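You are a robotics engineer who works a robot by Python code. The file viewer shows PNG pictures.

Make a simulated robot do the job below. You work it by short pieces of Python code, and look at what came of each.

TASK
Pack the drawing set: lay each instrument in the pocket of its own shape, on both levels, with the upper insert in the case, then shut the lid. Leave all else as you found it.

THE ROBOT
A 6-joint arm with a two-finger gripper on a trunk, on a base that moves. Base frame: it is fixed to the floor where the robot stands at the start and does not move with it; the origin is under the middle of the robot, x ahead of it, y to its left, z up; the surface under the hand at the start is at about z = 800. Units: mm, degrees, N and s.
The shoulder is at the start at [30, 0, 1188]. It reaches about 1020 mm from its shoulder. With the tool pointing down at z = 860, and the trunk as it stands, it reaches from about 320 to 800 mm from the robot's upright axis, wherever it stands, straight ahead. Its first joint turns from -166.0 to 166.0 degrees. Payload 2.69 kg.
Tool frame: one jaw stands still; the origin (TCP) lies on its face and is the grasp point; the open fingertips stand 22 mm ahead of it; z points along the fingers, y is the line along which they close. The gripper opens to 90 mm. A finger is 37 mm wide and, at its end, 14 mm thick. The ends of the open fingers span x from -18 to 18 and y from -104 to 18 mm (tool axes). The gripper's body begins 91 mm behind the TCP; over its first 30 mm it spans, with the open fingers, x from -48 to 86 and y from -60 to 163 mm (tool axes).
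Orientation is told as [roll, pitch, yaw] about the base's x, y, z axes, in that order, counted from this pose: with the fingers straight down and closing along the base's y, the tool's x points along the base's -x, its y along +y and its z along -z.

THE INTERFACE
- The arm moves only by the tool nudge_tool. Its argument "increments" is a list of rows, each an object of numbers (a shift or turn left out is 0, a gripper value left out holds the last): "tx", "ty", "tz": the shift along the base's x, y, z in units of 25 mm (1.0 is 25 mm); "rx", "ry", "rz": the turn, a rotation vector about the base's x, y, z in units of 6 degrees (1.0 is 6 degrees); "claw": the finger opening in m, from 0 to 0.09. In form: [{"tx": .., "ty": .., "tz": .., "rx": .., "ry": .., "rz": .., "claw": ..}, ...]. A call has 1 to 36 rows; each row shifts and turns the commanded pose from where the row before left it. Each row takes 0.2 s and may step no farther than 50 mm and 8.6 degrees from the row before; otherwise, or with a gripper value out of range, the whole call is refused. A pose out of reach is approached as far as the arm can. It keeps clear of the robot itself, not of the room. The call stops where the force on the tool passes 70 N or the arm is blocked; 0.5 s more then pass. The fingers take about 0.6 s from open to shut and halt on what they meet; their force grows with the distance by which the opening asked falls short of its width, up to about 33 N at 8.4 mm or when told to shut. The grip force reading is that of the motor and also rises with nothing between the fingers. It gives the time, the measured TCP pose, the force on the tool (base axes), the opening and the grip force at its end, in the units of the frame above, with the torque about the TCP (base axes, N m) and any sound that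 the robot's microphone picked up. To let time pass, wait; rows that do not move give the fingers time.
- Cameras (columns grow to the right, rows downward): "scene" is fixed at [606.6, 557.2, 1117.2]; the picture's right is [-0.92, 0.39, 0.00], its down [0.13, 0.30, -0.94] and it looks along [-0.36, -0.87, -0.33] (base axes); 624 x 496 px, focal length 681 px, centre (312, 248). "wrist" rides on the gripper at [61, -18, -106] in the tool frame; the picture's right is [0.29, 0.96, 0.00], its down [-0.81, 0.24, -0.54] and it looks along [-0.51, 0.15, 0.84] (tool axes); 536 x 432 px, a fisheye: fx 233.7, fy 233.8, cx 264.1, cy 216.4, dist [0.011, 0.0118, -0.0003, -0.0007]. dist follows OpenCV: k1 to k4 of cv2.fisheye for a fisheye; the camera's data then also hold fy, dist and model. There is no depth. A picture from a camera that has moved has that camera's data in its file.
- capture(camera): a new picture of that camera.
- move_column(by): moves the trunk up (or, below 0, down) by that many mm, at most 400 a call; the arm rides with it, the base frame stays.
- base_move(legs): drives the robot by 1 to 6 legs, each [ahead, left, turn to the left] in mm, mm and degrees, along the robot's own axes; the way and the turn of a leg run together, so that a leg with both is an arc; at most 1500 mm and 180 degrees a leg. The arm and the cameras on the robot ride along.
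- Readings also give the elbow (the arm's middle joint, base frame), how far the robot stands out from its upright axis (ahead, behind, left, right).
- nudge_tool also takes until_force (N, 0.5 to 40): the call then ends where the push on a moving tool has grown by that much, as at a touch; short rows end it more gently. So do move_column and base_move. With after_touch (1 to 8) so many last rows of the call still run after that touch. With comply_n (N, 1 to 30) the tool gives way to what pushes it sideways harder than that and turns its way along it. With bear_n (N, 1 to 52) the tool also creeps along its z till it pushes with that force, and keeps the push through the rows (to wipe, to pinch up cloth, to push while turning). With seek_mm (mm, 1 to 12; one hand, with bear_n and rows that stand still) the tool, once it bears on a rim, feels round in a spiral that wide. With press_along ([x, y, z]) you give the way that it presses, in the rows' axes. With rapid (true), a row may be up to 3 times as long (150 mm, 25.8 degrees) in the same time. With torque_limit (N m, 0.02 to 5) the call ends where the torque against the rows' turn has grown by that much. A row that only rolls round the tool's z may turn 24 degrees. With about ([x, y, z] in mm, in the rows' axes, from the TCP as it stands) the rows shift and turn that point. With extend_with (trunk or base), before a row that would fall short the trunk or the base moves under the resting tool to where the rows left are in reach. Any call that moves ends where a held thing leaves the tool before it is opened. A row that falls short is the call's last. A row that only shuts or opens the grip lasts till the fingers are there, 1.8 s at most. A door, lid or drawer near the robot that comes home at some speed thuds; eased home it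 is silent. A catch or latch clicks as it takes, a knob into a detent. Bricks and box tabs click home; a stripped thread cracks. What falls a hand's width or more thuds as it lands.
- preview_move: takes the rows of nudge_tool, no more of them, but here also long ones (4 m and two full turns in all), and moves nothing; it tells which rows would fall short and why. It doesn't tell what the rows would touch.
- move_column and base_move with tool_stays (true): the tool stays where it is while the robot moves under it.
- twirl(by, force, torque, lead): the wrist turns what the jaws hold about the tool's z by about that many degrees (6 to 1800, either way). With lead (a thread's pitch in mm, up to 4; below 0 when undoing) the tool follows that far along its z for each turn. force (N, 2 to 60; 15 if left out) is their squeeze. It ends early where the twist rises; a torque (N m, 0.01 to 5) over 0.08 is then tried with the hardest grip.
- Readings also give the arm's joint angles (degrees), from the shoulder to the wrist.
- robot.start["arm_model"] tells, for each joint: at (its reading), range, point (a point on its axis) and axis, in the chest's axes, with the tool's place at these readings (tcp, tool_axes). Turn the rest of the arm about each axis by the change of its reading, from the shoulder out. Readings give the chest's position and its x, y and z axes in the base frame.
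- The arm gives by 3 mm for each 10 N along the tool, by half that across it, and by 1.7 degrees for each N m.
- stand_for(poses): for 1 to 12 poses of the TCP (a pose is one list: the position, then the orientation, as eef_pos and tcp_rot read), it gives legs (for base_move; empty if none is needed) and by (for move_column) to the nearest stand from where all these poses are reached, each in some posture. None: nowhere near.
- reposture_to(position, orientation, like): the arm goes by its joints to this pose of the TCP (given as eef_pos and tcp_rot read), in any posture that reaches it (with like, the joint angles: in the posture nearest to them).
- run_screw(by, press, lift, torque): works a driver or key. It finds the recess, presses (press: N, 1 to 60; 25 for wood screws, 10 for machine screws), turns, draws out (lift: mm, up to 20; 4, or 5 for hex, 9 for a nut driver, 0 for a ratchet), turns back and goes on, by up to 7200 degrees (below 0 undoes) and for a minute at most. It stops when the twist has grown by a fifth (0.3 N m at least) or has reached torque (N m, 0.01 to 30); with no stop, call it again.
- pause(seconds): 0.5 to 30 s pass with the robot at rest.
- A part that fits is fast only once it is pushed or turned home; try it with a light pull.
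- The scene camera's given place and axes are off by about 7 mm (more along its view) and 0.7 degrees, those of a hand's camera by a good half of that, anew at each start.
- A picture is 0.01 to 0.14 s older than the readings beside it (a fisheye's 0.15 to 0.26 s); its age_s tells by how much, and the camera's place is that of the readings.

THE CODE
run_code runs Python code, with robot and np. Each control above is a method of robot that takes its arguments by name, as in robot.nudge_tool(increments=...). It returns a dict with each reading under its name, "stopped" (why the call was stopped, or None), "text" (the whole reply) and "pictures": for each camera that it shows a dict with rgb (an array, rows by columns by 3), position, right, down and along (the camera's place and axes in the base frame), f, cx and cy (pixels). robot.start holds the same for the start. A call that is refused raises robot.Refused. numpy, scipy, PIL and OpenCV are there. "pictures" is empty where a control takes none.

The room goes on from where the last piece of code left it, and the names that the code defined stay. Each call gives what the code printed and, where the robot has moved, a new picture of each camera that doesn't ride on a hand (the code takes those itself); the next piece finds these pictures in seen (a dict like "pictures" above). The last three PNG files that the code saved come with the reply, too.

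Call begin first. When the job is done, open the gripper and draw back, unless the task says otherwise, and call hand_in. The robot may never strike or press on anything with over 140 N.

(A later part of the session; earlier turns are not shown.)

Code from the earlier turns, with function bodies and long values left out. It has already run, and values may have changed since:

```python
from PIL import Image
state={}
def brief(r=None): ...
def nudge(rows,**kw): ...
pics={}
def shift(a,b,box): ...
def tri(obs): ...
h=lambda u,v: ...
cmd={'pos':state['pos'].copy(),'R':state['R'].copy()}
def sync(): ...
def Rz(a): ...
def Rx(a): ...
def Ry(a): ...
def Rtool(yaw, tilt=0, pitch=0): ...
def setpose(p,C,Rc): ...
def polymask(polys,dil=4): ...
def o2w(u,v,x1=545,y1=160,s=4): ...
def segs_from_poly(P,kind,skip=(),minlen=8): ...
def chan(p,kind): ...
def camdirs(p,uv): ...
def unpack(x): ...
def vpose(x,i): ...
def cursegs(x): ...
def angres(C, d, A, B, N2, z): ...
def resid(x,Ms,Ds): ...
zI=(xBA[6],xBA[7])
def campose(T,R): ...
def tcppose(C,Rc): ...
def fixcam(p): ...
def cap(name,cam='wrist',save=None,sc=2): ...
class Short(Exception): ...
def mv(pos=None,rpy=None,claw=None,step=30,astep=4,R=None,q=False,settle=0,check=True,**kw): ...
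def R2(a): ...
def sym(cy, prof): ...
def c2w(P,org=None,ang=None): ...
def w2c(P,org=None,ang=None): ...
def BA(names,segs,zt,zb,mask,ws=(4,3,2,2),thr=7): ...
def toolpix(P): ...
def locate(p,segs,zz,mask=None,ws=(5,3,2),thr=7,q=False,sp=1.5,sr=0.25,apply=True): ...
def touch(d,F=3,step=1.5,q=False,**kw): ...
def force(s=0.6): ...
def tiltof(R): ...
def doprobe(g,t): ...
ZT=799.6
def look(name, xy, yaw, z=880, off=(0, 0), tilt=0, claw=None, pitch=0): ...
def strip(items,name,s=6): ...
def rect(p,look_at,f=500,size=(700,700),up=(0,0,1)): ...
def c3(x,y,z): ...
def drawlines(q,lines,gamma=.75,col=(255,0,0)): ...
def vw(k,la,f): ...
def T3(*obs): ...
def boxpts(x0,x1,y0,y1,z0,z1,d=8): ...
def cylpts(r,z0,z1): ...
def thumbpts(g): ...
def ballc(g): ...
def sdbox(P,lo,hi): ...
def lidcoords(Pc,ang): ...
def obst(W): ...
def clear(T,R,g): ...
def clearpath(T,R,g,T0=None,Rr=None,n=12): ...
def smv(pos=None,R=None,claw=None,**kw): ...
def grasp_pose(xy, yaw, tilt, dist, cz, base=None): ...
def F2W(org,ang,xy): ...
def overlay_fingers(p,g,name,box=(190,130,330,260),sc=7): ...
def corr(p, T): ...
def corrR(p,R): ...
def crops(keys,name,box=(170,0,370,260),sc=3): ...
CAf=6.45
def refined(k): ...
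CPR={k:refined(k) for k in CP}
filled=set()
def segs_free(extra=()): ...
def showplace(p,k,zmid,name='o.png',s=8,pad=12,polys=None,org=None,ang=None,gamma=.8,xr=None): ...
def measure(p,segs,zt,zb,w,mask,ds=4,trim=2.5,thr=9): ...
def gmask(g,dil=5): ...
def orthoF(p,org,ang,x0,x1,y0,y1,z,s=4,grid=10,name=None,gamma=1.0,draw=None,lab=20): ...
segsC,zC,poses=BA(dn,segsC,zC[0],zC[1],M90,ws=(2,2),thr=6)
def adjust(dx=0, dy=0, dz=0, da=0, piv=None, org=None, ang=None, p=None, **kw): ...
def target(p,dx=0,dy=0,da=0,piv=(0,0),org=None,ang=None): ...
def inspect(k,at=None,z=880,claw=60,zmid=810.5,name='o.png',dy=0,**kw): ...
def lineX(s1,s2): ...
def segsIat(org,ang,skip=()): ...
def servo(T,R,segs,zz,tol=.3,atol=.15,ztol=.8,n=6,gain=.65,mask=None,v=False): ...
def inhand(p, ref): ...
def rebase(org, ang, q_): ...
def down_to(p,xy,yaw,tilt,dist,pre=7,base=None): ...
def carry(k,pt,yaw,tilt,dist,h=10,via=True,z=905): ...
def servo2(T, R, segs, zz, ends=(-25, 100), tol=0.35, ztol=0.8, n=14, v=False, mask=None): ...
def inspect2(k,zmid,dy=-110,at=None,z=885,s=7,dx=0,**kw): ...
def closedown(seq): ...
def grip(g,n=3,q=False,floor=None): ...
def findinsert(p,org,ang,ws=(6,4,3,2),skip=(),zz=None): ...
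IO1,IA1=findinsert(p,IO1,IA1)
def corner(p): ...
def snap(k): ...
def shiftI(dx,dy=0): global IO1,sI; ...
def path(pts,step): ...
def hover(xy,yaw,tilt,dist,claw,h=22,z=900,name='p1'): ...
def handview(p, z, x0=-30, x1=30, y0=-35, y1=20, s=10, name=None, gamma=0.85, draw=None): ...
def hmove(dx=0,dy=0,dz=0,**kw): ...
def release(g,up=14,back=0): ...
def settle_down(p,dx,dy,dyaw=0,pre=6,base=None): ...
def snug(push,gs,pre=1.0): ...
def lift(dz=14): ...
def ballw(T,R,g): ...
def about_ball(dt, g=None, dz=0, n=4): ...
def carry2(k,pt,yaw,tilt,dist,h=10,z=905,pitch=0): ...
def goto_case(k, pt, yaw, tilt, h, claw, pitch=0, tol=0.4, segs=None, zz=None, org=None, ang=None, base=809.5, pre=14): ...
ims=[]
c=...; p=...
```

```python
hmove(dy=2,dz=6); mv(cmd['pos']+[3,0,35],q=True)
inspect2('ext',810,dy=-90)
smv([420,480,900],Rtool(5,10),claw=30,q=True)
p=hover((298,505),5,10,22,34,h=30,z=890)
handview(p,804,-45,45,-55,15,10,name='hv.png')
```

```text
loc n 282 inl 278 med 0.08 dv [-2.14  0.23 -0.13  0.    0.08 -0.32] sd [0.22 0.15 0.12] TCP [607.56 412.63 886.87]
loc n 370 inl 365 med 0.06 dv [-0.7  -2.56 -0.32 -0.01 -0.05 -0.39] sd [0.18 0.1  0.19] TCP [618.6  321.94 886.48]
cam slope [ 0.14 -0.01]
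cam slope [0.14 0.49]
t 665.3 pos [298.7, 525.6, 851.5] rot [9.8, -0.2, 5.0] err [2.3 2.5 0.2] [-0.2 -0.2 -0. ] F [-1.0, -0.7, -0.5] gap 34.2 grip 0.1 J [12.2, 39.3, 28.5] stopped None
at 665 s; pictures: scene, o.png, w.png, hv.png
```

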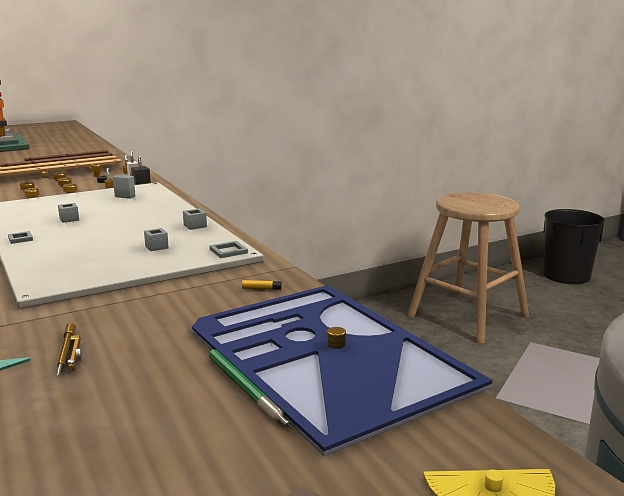

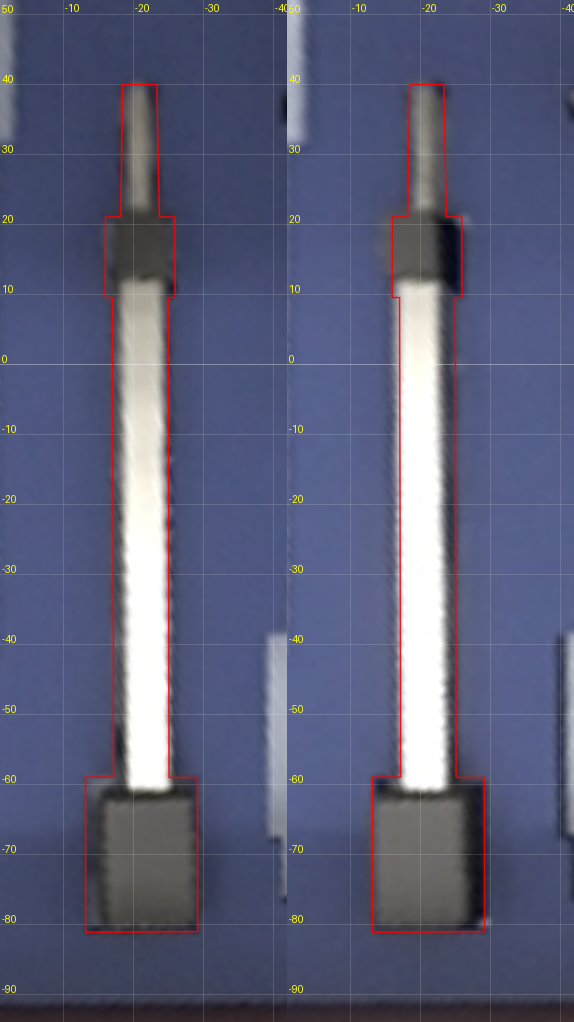

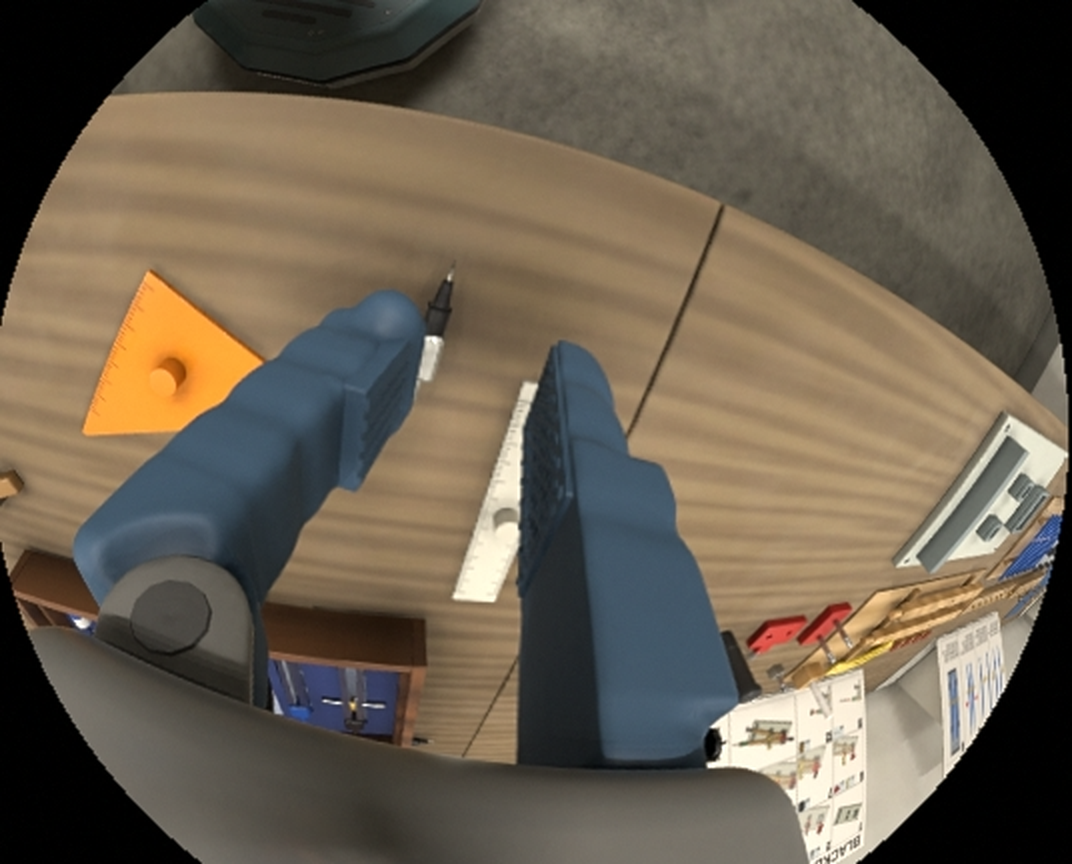

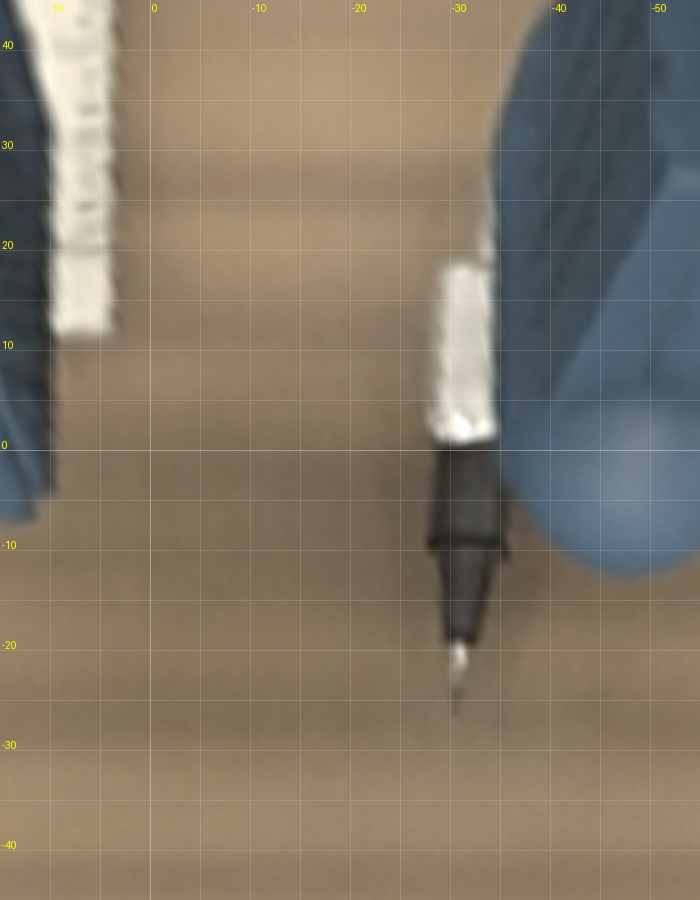

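```python
filled.add('ext')
hmove(dy=-22,step=12,settle=2); p=cap('p1'); a=handview(p,804.6,-40,40,-35,10,11)
hmove(dy=-25,dx=25,dz=-8,step=12,settle=2); p_=cap('p1b')
hmove(dy=70,dx=0,dz=0,step=20,settle=2); p__=cap('p1c')
c=p['tcp']+22*p['R'][:,2]
b=orthoF(p__,c[:2],5,-40,40,-35,10,804.6,11,grid=5,lab=10,gamma=.8)
b2=orthoF(p_,c[:2],5,-40,40,-35,10,804.6,11,grid=5,lab=10,gamma=.8)
Image.fromarray(np.hstack([a,b,b2])).save('hv.png')
for q_ in (p,p__,p_): print(R2(-5)@(np.array(q_['position'][:2])-c[:2]),q_['position'][2]-804.6)
```

```text
[-62.96028805 -40.83987576] 147.42982201024142
[-37.98737564   3.82915206] 138.99453693539544
[-37.62377234 -67.45877546] 140.80401357937455
at 669 s; pictures: scene, hv.png
```

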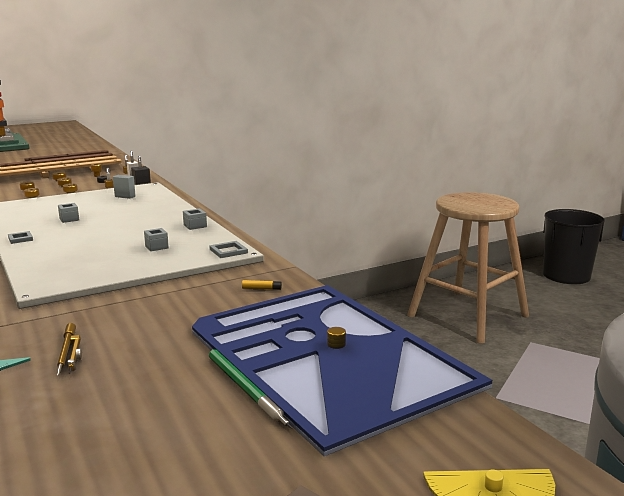

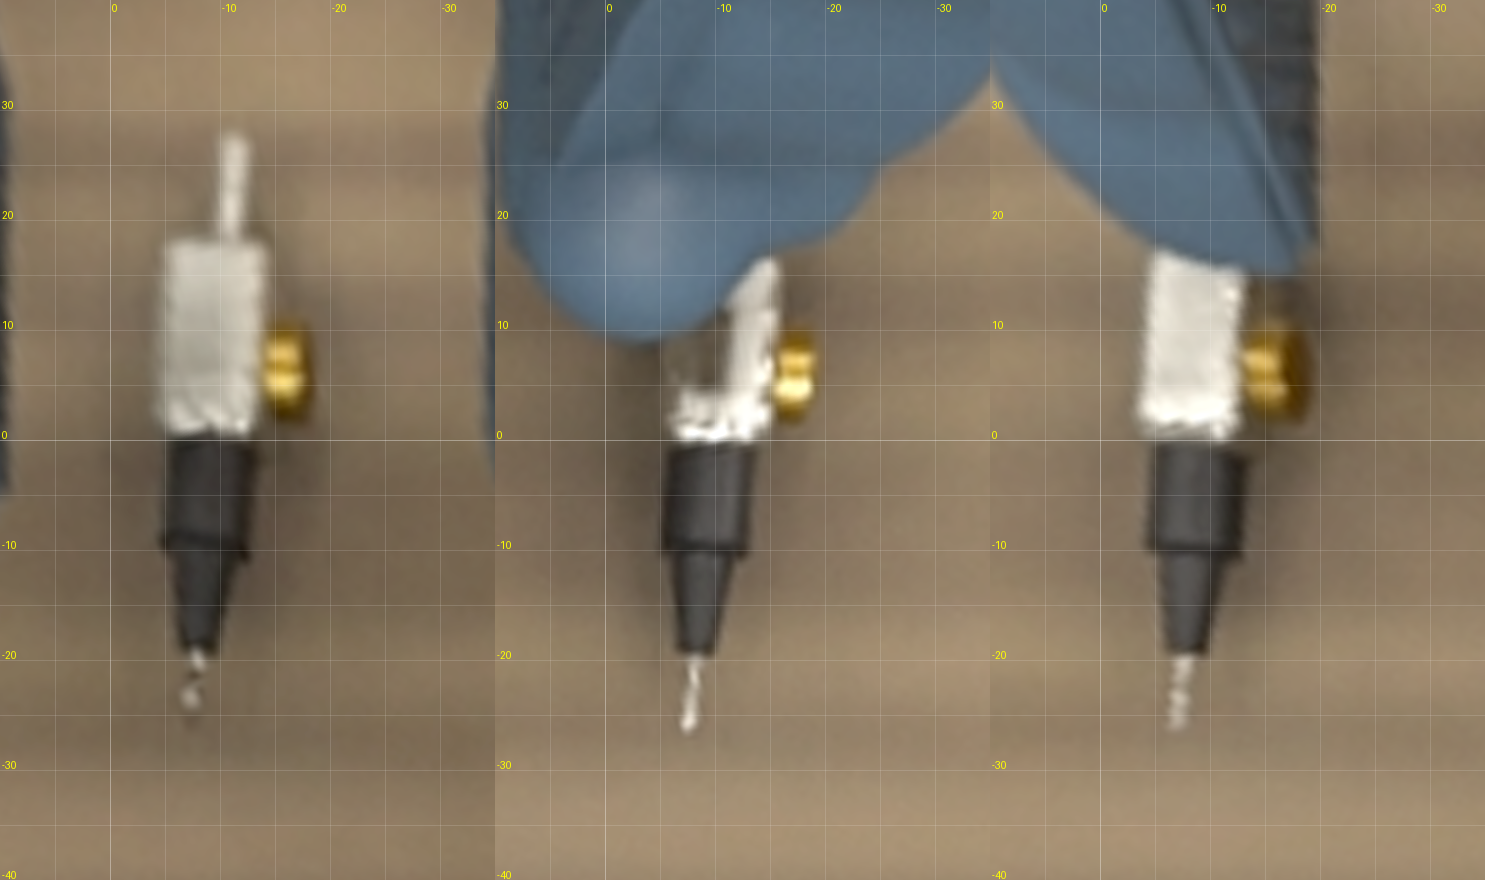

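```python
p=pics['p1']; c=p['tcp']+22*p['R'][:,2]
xy=c[:2]+R2(5)@[14.5,-5.7]; print(xy)
T,R=grasp_pose(xy,1,15,3.5,26)
mv(corr(p,T),R=corrR(p,R),claw=23,q=True,settle=2,step=15)
p=cap('p1'); a=handview(p,804.6,-45,25,-30,12,9)
Image.fromarray(a).save('hv.png')
```

```text
[314.49390078 502.16052686]
at 671 s; pictures: scene, hv.png
```

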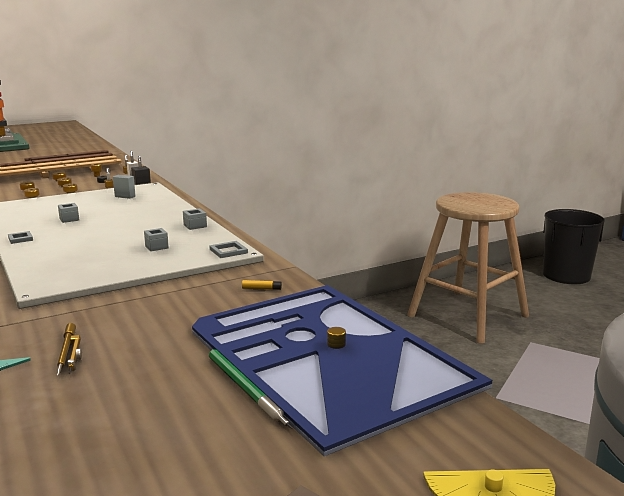

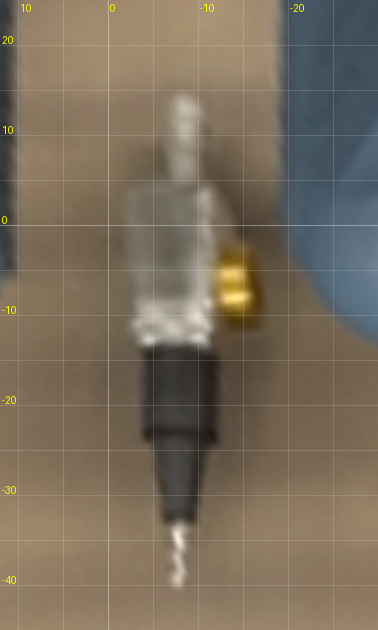

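```python
hmove(dz=-14,dy=0.5,dx=0.8,step=6); grip(18,2); p=cap('p1')
p=settle_down(p,0,0,-0.6)
a=handview(p,804.2,-45,25,-25,10,9)
p=snug(1.8,[12,4],pre=0.4); b=handview(p,804.2,-45,25,-25,10,9); print(p['tcp'])
p=lift(12); c=handview(p,p['tcp'][2]-21.5+4.6,-45,25,-25,10,9)
Image.fromarray(np.hstack([a,b,c])).save('hv.png'); print(p['tcp'])
```

```text
grip: gap 18.2 force 0.1 F [0.3, -0.3, -0.8] pos [315.2, 500.5, 832.2] None
touch [315.5, 499.1, 821.9] [15.0, 0.2, 0.4] F [-1.0, 1.8, 1.1] gap 17.6 stopped stopped in row 6: the force on the tool 
grip: gap 12.2 force 1.9 F [-0.2, 0.4, 1.2] pos [317.3, 497.7, 820.7] None
grip: gap 10.6 force 27.5 F [0.3, -0.5, 0.6] pos [317.0, 497.9, 820.7] None
[317.  497.9 820.7]
lifted: gap 10.6 grip 27.9
[315.6 497.  833.1]
at 681 s; pictures: scene, hv.png
```

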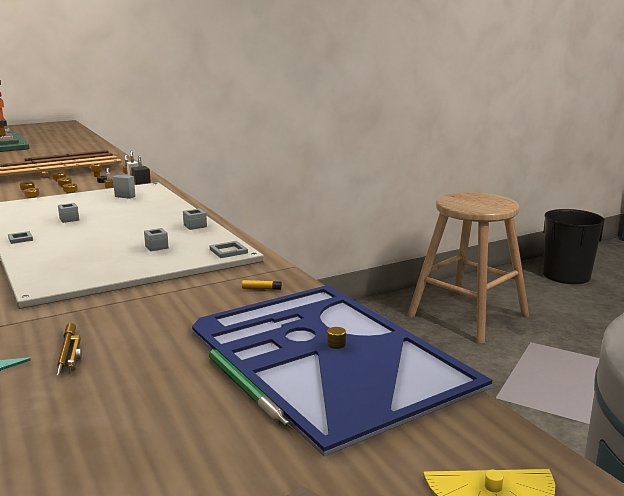

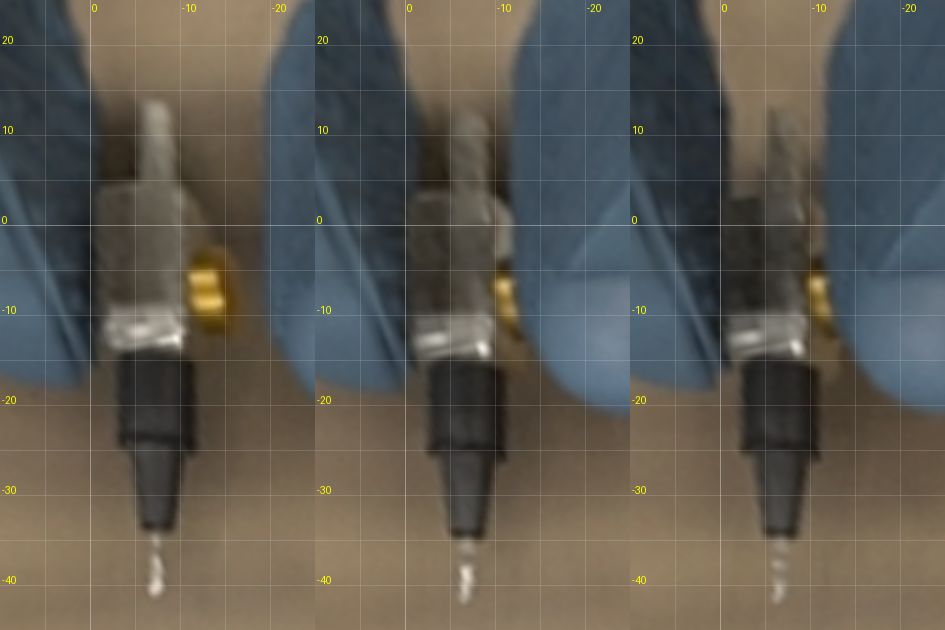

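```python
HZ=21.4
p,T,R=carry2('nib',(-41.5,-45.5),CAf,15,6.7+1.2,h=12)
mv(corr(p,T),R=corrR(p,R),q=True,step=8,settle=2)
p=servo2(T,R,segs_free(['nib']),zC,ends=(-15,40),tol=.6,n=3)
a=showplace(p,'nib',p['tcp'][2]-HZ+4.6,s=10,pad=12,name=None)
Tt=T.copy(); Tt[2]=809.5+HZ+1.8
r=touch([0,0,-9],3,2)
p=servo2(Tt,R,segs_free(['nib']),zC,ends=(-15,40),n=8)
b=showplace(p,'nib',p['tcp'][2]-HZ+4.6,s=10,pad=12,name=None)
Image.fromarray(np.hstack([a,b])).save('o.png')
print(w2c(p['tcp']+22*p['R'][:,2]),state['r']['finger_gap'])
```

```text
loc n 95 inl 93 med 0.08 dv [-1.11 -0.33 -0.19 -0.01  0.17 -0.41] sd [0.25 0.24 0.29] TCP [546.19 364.77 873.11]
({}, {})
  servo 1 worst 0.12 [ 0.14  0.01 -0.35] [ 0.09  0.18 -0.07] F [0.3, 0.4, -0.4]
touch [548.6, 363.3, 837.2] [14.8, -0.3, 6.7] F [-0.1, -1.0, 0.2] gap 10.6 stopped 
  servo 6 worst 0.23 [-0.08 -0.18 -0.21] [ 0.12  0.2  -0.14] F [0.2, -0.1, 0.4]
[-41.37015582 -37.48076209] 10.6
at 695 s; pictures: scene, o.png
```

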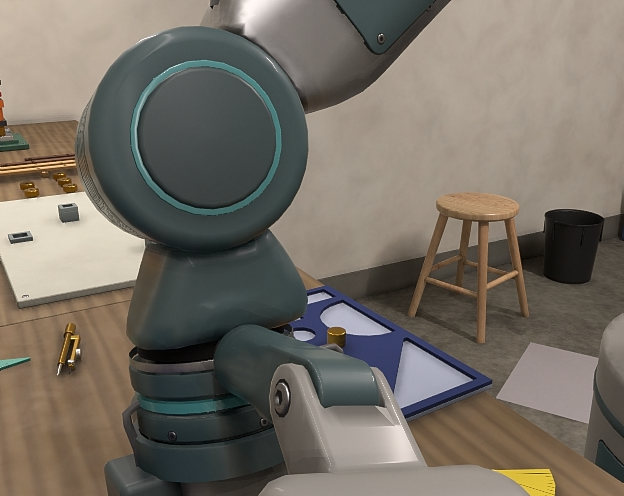

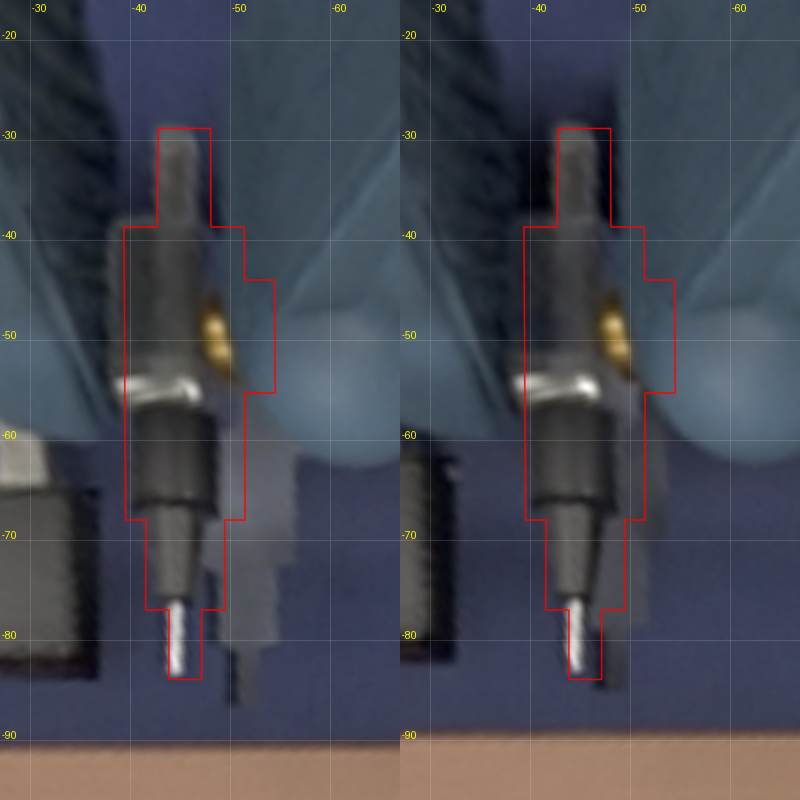

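```python
Tt,Rt=target(p,-0.6,0,0); Tt[2]-=0.5
p=servo2(Tt,Rt,segs_free(['nib']),zC,ends=(-15,40),n=8)
release(14.5)
inspect2('nib',810,dy=-90,s=9)
```

```text
servo 1 worst 0.22 [-0.22 -0.02  0.17] [-0.01 -0.01  0.01] F [0.0, -0.3, 0.1]
grip: gap 14.8 force 0.0 F [-0.7, 0.7, -0.2] pos [547.7, 364.7, 834.0] None
loc n 236 inl 230 med 0.08 dv [-2.93  1.36 -0.93 -0.11  0.3  -0.38] sd [0.21 0.17 0.09] TCP [578.37 385.56 883.27]
loc n 276 inl 269 med 0.06 dv [-3.13  0.62  0.21 -0.03  0.06 -0.32] sd [0.2  0.11 0.38] TCP [588.57 294.62 885.21]
cam slope [ 0.06 -0.02]
cam slope [0.07 0.49]
at 701 s; pictures: scene, o.png
```

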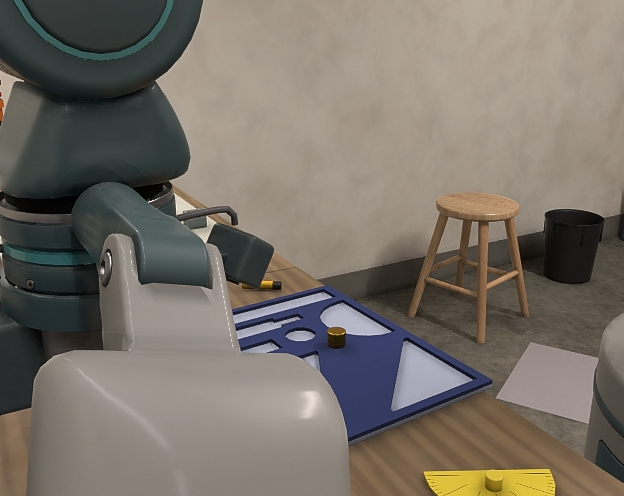

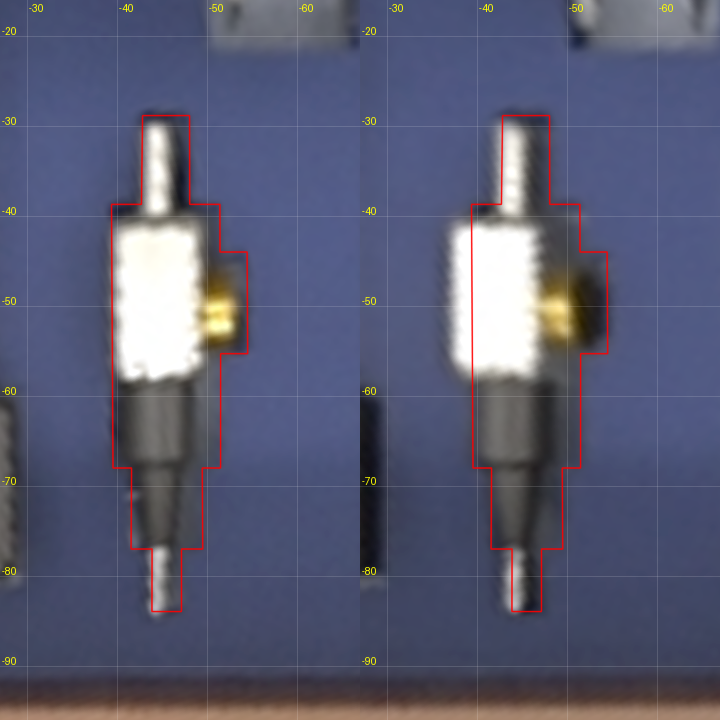

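```python
filled.add('nib')
print(np.round(CPR['bow'],1).tolist()); print(np.round(CPR['div'],1).tolist())
smv([450,150,920],Rtool(60,3),claw=28,q=True)
KN=F2W(IO1,IA1,(-12,0))
p=hover(KN,IA1+90,6,14,28,h=50,z=900)
IO1,IA1=findinsert(p,IO1,IA1,ws=(8,5,3,2)); print(IO1,IA1)
orthoF(p,IO1,IA1,-110,120,-190,150,806.6,3,name='o.png')
```

```text
[[-21.5, -50.4], [-10.0, -50.4], [-10.0, -48.2], [0.5, -48.0], [0.5, -49.3], [34.5, -49.1], [34.6, -41.8], [39.3, -41.8], [39.1, -49.1], [63.4, -49.0], [63.4, -54.2], [79.7, -54.3], [79.7, -62.1], [63.4, -62.3], [63.4, -67.5], [39.3, -67.6], [39.2, -75.4], [34.6, -75.4], [34.6, -67.5], [0.5, -67.8], [0.5, -69.0], [-10.0, -68.6], [-10.0, -66.6], [-21.2, -66.5]]
[[-78.9, 58.4], [-69.0, 58.5], [-69.0, 61.6], [43.3, 61.9], [43.3, 56.9], [59.4, 56.9], [59.4, 49.1], [43.2, 48.8], [43.2, 43.8], [-69.0, 43.5], [-69.0, 46.7], [-78.9, 46.7]]
t 708.8 pos [349.8, 20.4, 870.4] rot [6.0, -0.2, 99.8] err [ 0.3  0.8 -1.1] [ 0.2  0.  -0.3] F [0.2, 0.1, -0.3] gap 28.0 grip 0.0 J [-3.7, 52.5, -118.7] stopped None 
loc n 415 inl 384 med 0.09 dv [-1.   -0.48 -1.19  0.11  0.01  0.07] sd [0.16 0.07 0.05] TCP [348.8   19.92 869.21]
[373.81459362  24.17170408] 10.055131922135613
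at 709 s; pictures: scene, w.png, o.png
```

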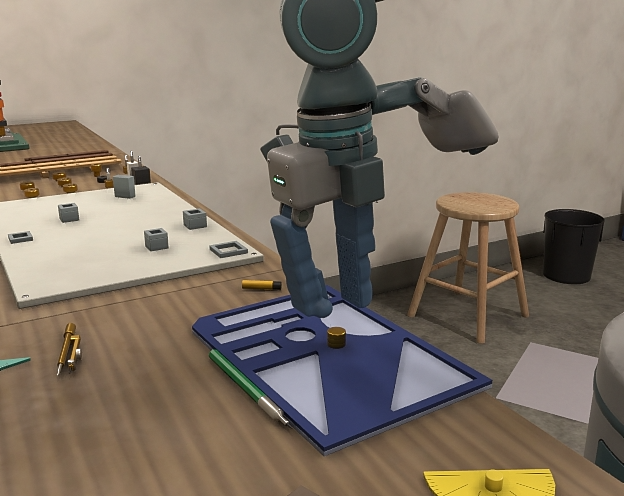

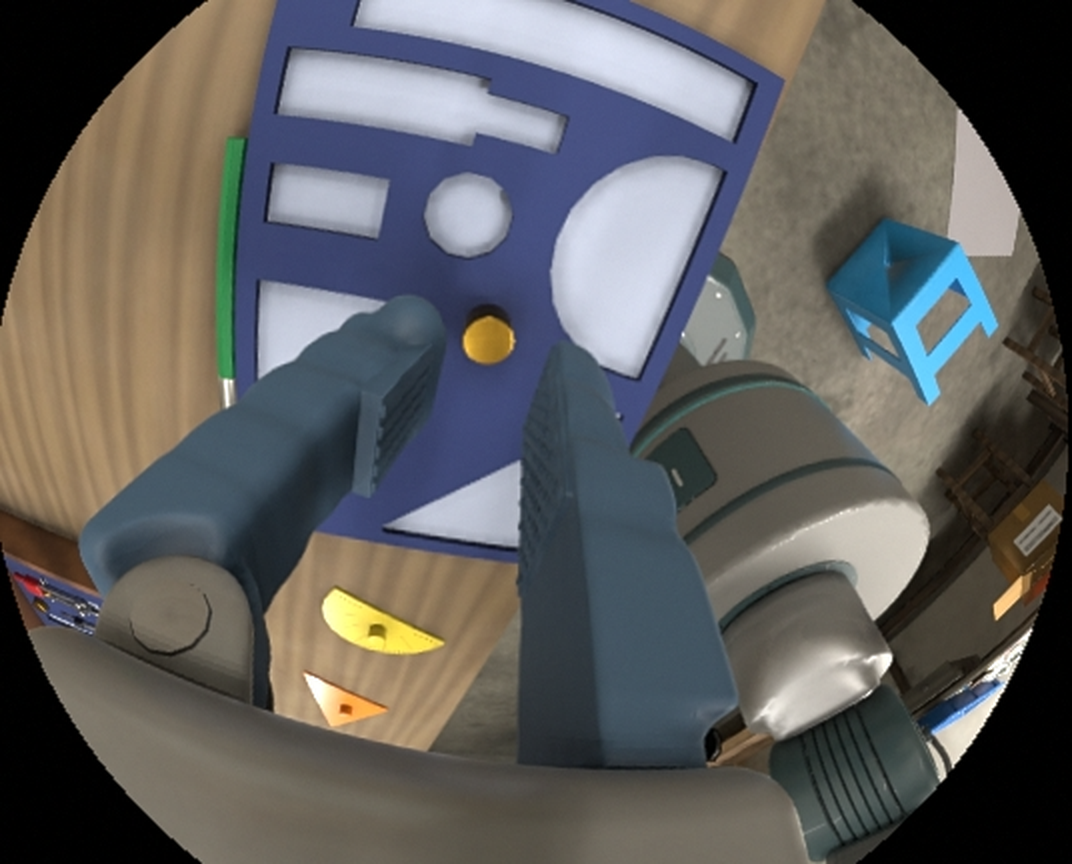

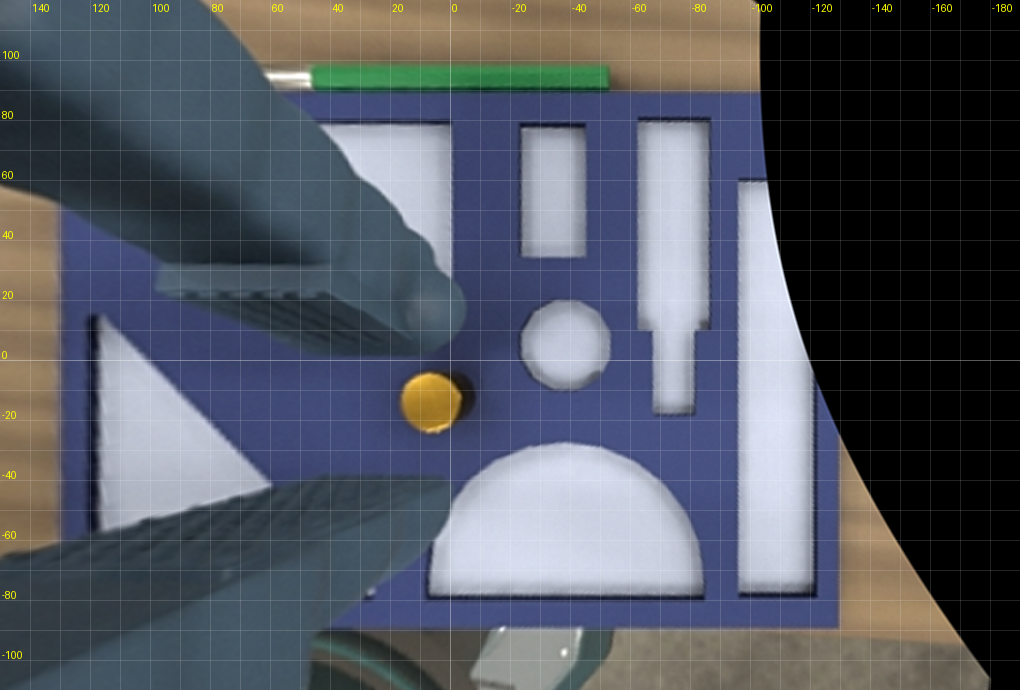

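```python
KN=F2W(IO1,IA1,(-12,0)); sI=segsIat(IO1,IA1)
T,R=grasp_pose(KN,IA1+90,6,12.6,20,base=zI[0]); mv(T,R=R,q=True,step=10,settle=2)
p=servo2(T,R,sI,zI,ends=(-18,18),tol=.6,n=3)
r=touch([0,0,-18],3,2)
T,R=grasp_pose(KN,IA1+90,6,11.2,1.5,base=zI[0])
p=servo2(T,R,sI,zI,ends=(-18,18),tol=.5,n=5)
grip(15,2); grip(8,2)
pg=cap('ig'); locate(pg,sI,zI,thr=5)
hmove(dz=3,step=1.5); hmove(dy=2); hmove(dz=22,step=4,settle=2); print(force())
p=cap('il',save='w.png')
```

```text
servo 2 worst 0.27 [-0.11 -0.09  0.55] [-0.26  0.04  0.26] F [-0.8, -0.5, -0.8]
touch [349.5, 21.1, 831.2] [6.0, -0.2, 99.8] F [0.0, -0.2, -0.6] gap 28.0 stopped 
  servo 5 worst 1.03 [-0.49  0.94  0.35] [-0.33 -0.1   0.36] F [-0.4, -0.4, -0.6]
grip: gap 17.2 force 7.7 F [0.8, -0.6, -0.3] pos [353.8, 20.5, 830.9] None
grip: gap 16.7 force 32.9 F [-0.1, 0.4, 0.4] pos [353.6, 20.2, 830.8] None
loc n 382 inl 351 med 0.09 dv [ 0.96 -0.37 -0.61  0.01 -0.09 -0.02] sd [0.09 0.04 0.04] TCP [354.56  19.83 830.19]
(array([-0.4, -0.2, -0.9]), array([-0.03,  0.01, -0.01]))
at 723 s; pictures: scene, w.png
```

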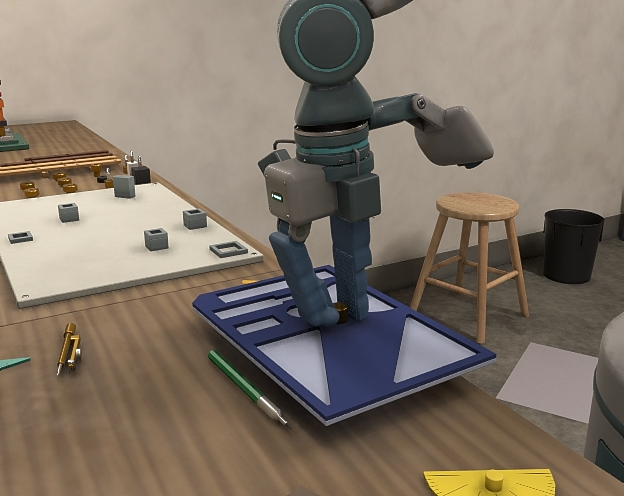

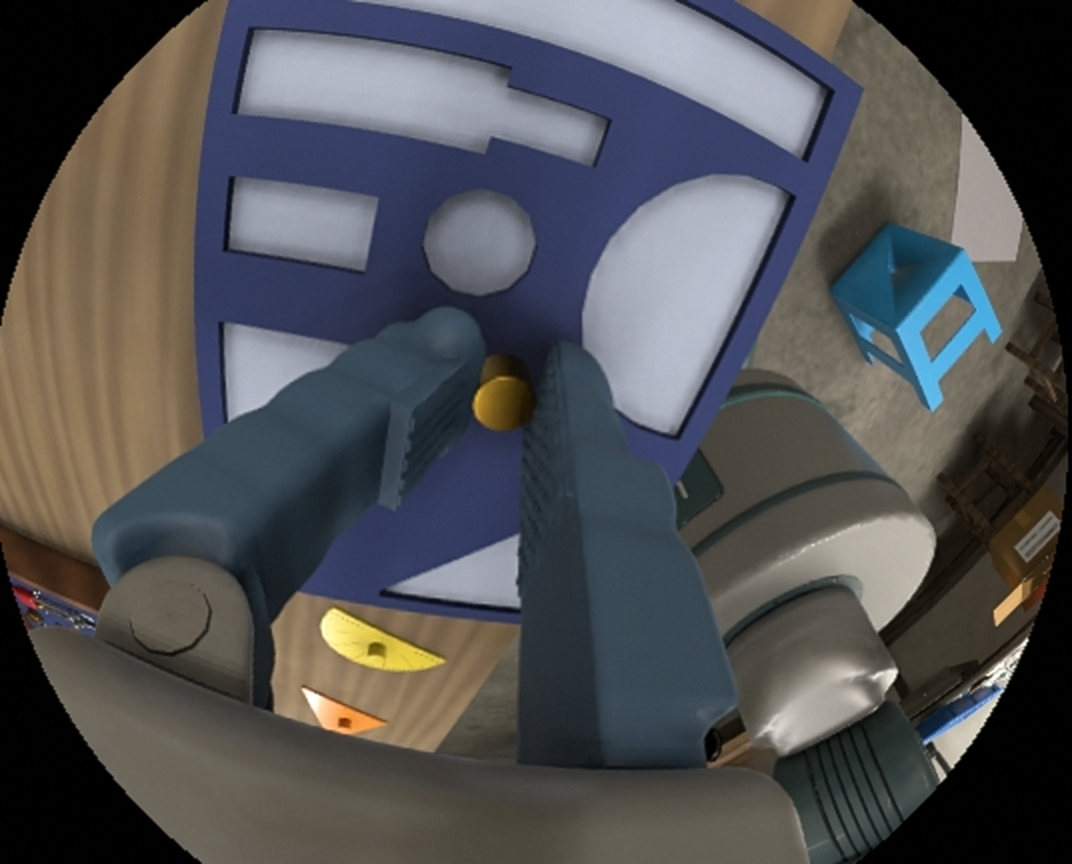

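```python
zg=pg['cpos'][2]
mv(np.r_[cmd['pos'][:2],zg+55],q=True,step=8)
mv([520,40,zg+55],q=True,step=15)
mv([530,45,zg+55],R=Rtool(6.5,6),q=True,astep=3)
IA2=-83.5; IO2=np.array([650,98.]); KN=F2W(IO2,IA2,(-12,0))
T,R=grasp_pose(KN,6.5,6,10.5,1.5,base=zI[0])
mv(np.r_[T[:2],zg+55],q=True,step=15); mv(np.r_[T[:2],zg+22],step=8,settle=2)
p=cap('il',save='w.png')
```

```text
t 737.7 pos [650.5, 123.0, 853.6] rot [6.1, -0.1, 6.3] err [ 2.8  4.9 -1.3] [ 0.1 -0.1 -0.2] F [-0.5, -1.4, -1.0] gap 16.7 grip 32.9 J [6.3, 69.1, -15.6] stopped None
at 738 s; pictures: scene, w.png
```

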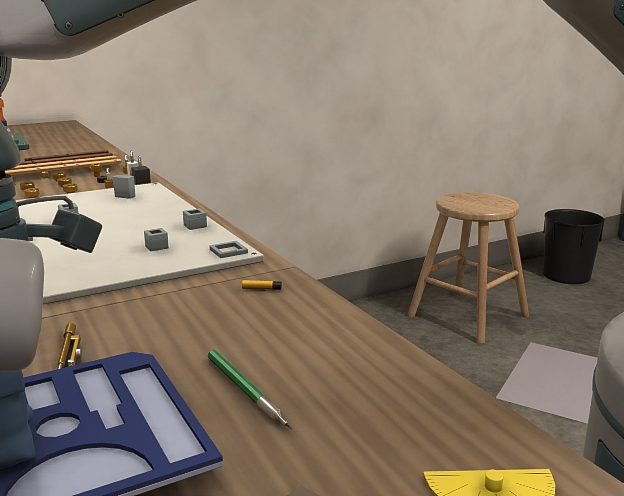

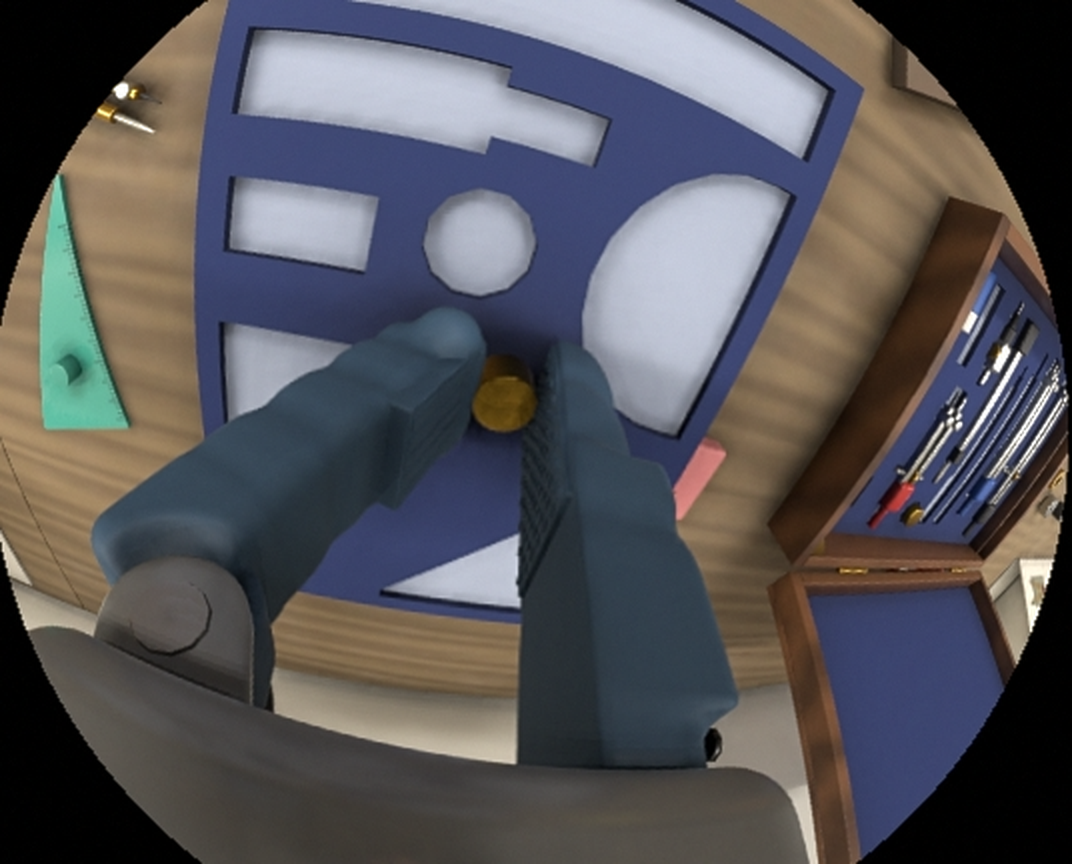

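```python
mv(cmd['pos']+[0,-6,-13],q=True,step=5)
r=touch([0,0,-14],3,1.5)
print(force())
grip(22,2); hmove(dy=1.5); hmove(dz=20,step=5); mv(cmd['pos']+[0,0,30],q=True,settle=2)
p=cap('if'); IO2,IA2=findinsert(p,IO2+[2,-2],IA2,ws=(10,6,4,3,2)); print(IO2,IA2)
p=hover((376,-152),61,5,29,58,h=35,z=900)
handview(p,804.6,-35,35,-70,15,9,name='hv.png')
```

```text
touch [649.8, 115.6, 830.0] [6.1, -0.2, 6.3] F [0.0, 0.1, -0.8] gap 16.7 stopped stopped in row 9: the force on the tool 
(array([ 0.3,  0.9, -1.8]), array([ 0.04,  0.  , -0.01]))
grip: gap 21.4 force 0.0 F [-1.0, 1.1, 1.2] pos [648.4, 115.6, 830.5] None
loc n 431 inl 427 med 0.07 dv [-1.12  0.86  0.97 -0.23 -0.22  0.29] sd [0.08 0.19 0.05] TCP [647.58 118.16 879.97]
[653.00284097  95.12149177] -83.79447033360829
t 750.8 pos [353.4, -136.4, 856.1] rot [4.9, -0.4, 60.6] err [ 1.1  2.5 -0.4] [ 0.3 -0.3 -0.4] F [-0.1, -0.6, -0.1] gap 57.7 grip 0.0 J [-0.5, 55.4, -99.7] stopped None
at 751 s; pictures: scene, w.png, hv.png
```

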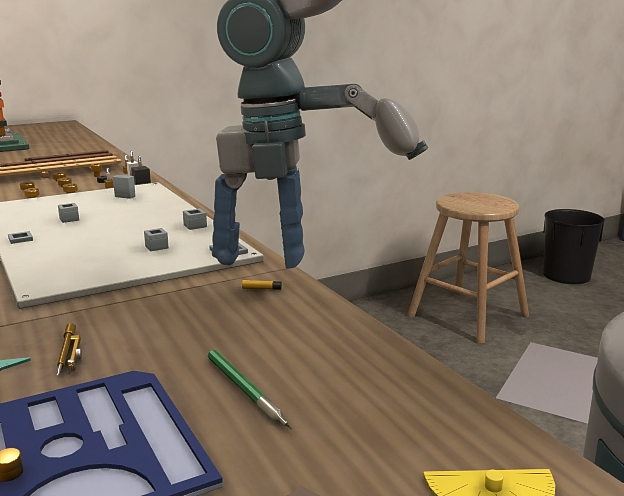

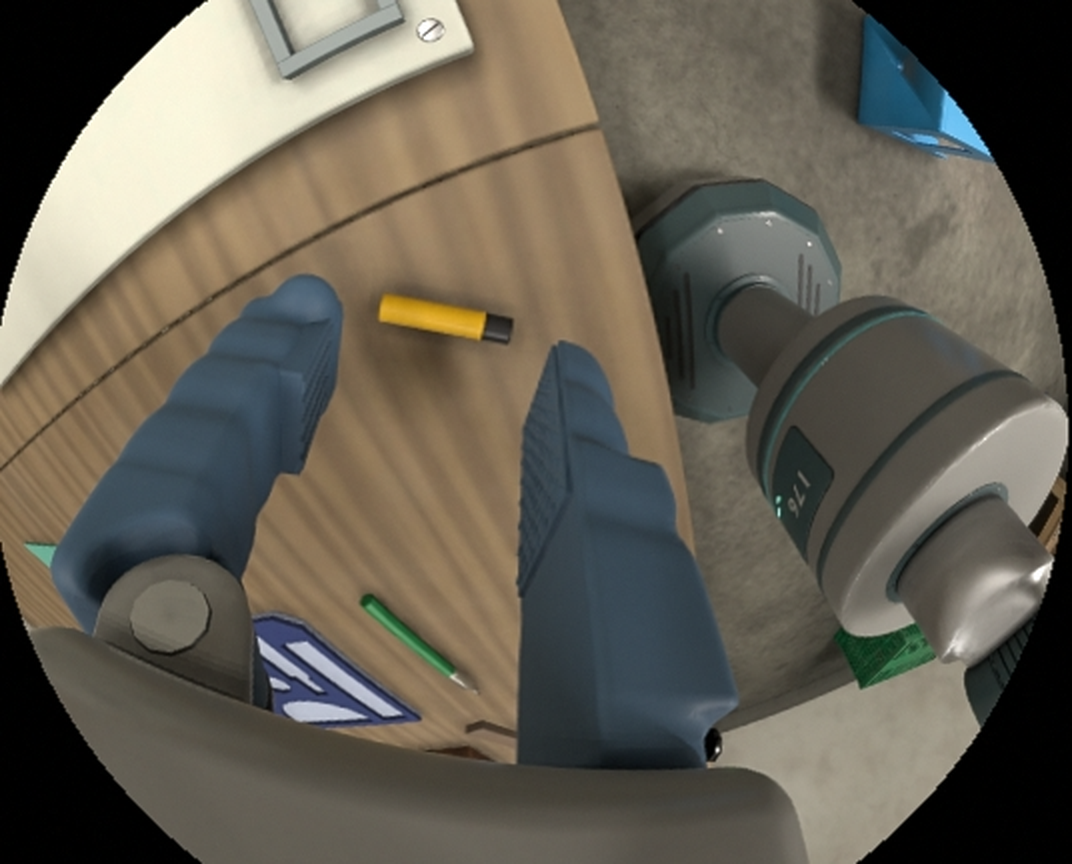

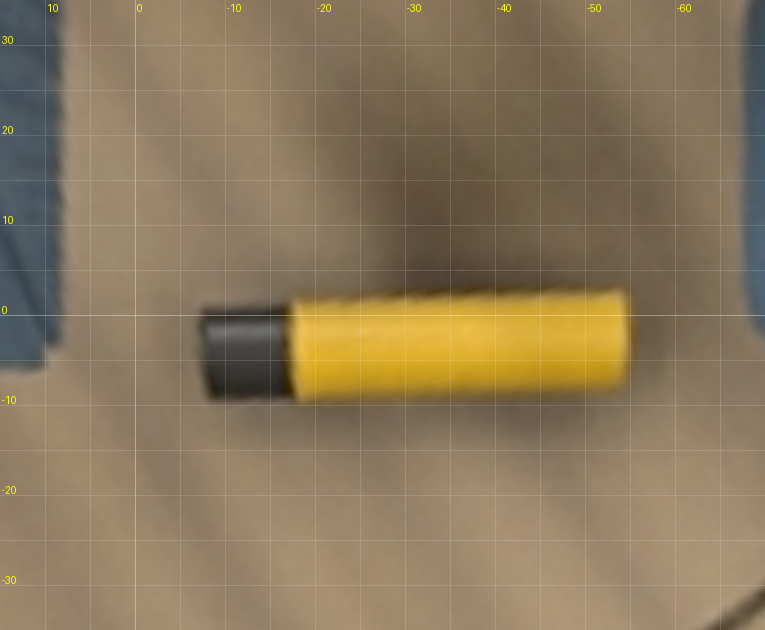

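```python
mv(cmd['pos'],R=Rtool(61,6),q=True,settle=1); p=cap('p1')
p=settle_down(p,-2.3,-3.0,2.2)
a=handview(p,804.6,-25,25,-62,10,8)
p=snug(3.2,[50,44,38],pre=0.3)
b=handview(p,804.6,-25,25,-62,10,8); print(p['tcp']); HZ=p['tcp'][2]-ZT
p=lift(12); c=handview(p,p['tcp'][2]-HZ+5,-25,25,-62,10,8)
Image.fromarray(np.vstack([a,b,c])).save('hv.png'); print(p['tcp'],HZ)
```

```text
touch [355.4, -140.8, 823.2] [5.9, -0.2, 62.9] F [-0.4, 0.5, 1.5] gap 57.7 stopped stopped in row 6: the force on the tool 
grip: gap 49.8 force 0.0 F [-0.1, 1.0, 1.4] pos [358.0, -142.8, 822.3] None
grip: gap 45.4 force 4.6 F [-0.3, -0.4, 1.7] pos [358.3, -142.4, 822.2] None
grip: gap 44.7 force 23.7 F [-0.7, 0.1, 0.4] pos [357.9, -142.1, 822.1] None
[ 357.9 -142.1  822.1]
lifted: gap 44.7 grip 24.3
[ 358.8 -141.9  835.4] 22.5
at 762 s; pictures: scene, hv.png
```

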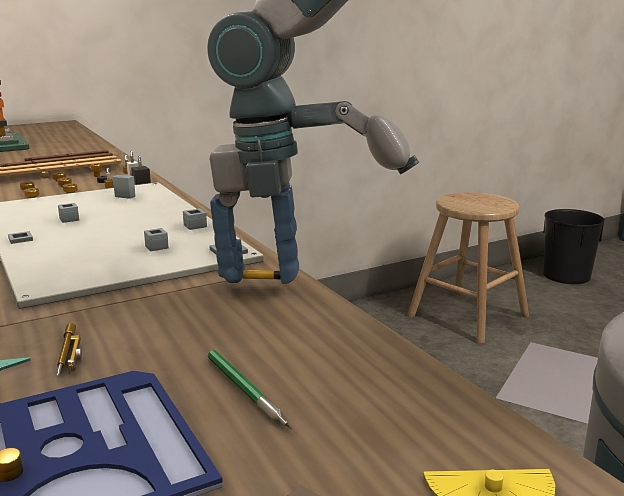

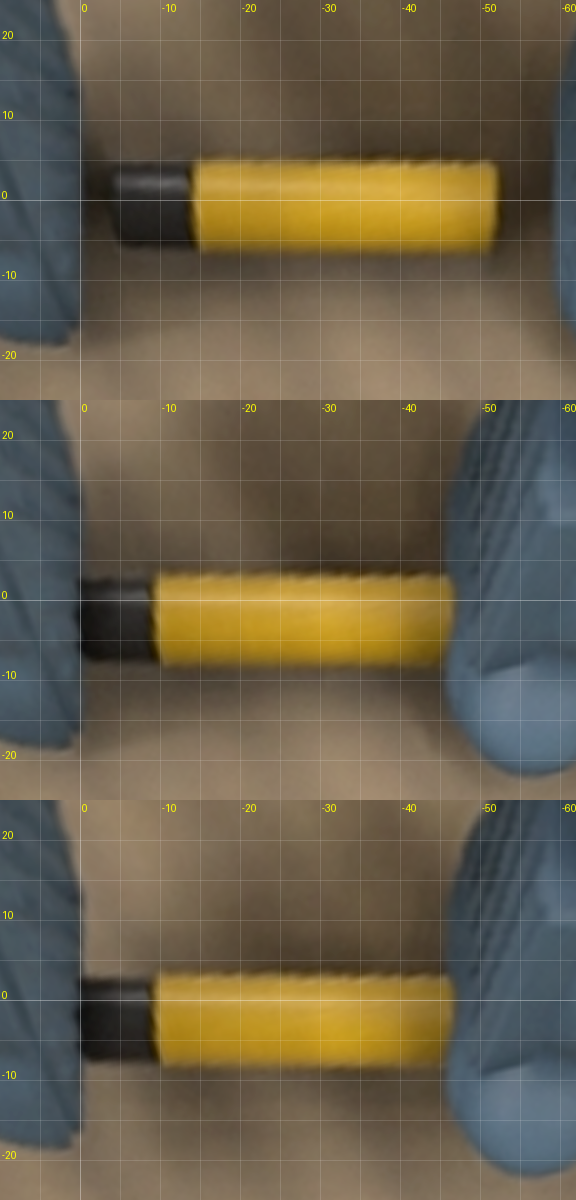

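```python
mv(cmd['pos']+[30,0,50],q=True,step=12); mv([450,150,900],R=Rtool(CAf+90,6),q=True,step=25)
p,T,R=carry2('lead',(-71,-74.8+2.4),CAf+90,6,0,h=14)
mv(corr(p,T),R=corrR(p,R),q=True,step=8,settle=2)
p=servo2(T,R,segs_free(['lead']),zC,ends=(-5,5),tol=.5,n=3)
a=showplace(p,'lead',p['tcp'][2]-HZ+5,s=8,pad=22,name=None)
Image.fromarray(a).save('o.png')
print(w2c(p['tcp']+22*p['R'][:,2]),state['r']['finger_gap'])
```

```text
loc n 185 inl 173 med 0.1 dv [-0.69 -0.77 -0.44 -0.04  0.43 -0.35] sd [0.28 0.21 0.47] TCP [522.41 333.13 877.86]
({}, {'front': 1.7})
  servo 1 worst 0.2 [ 0.14 -0.09  0.35] [-0.05 -0.08  0.05] F [-0.1, 0.1, 0.5]
[-71.15472665 -72.26739856] 44.7
at 773 s; pictures: scene, o.png
```

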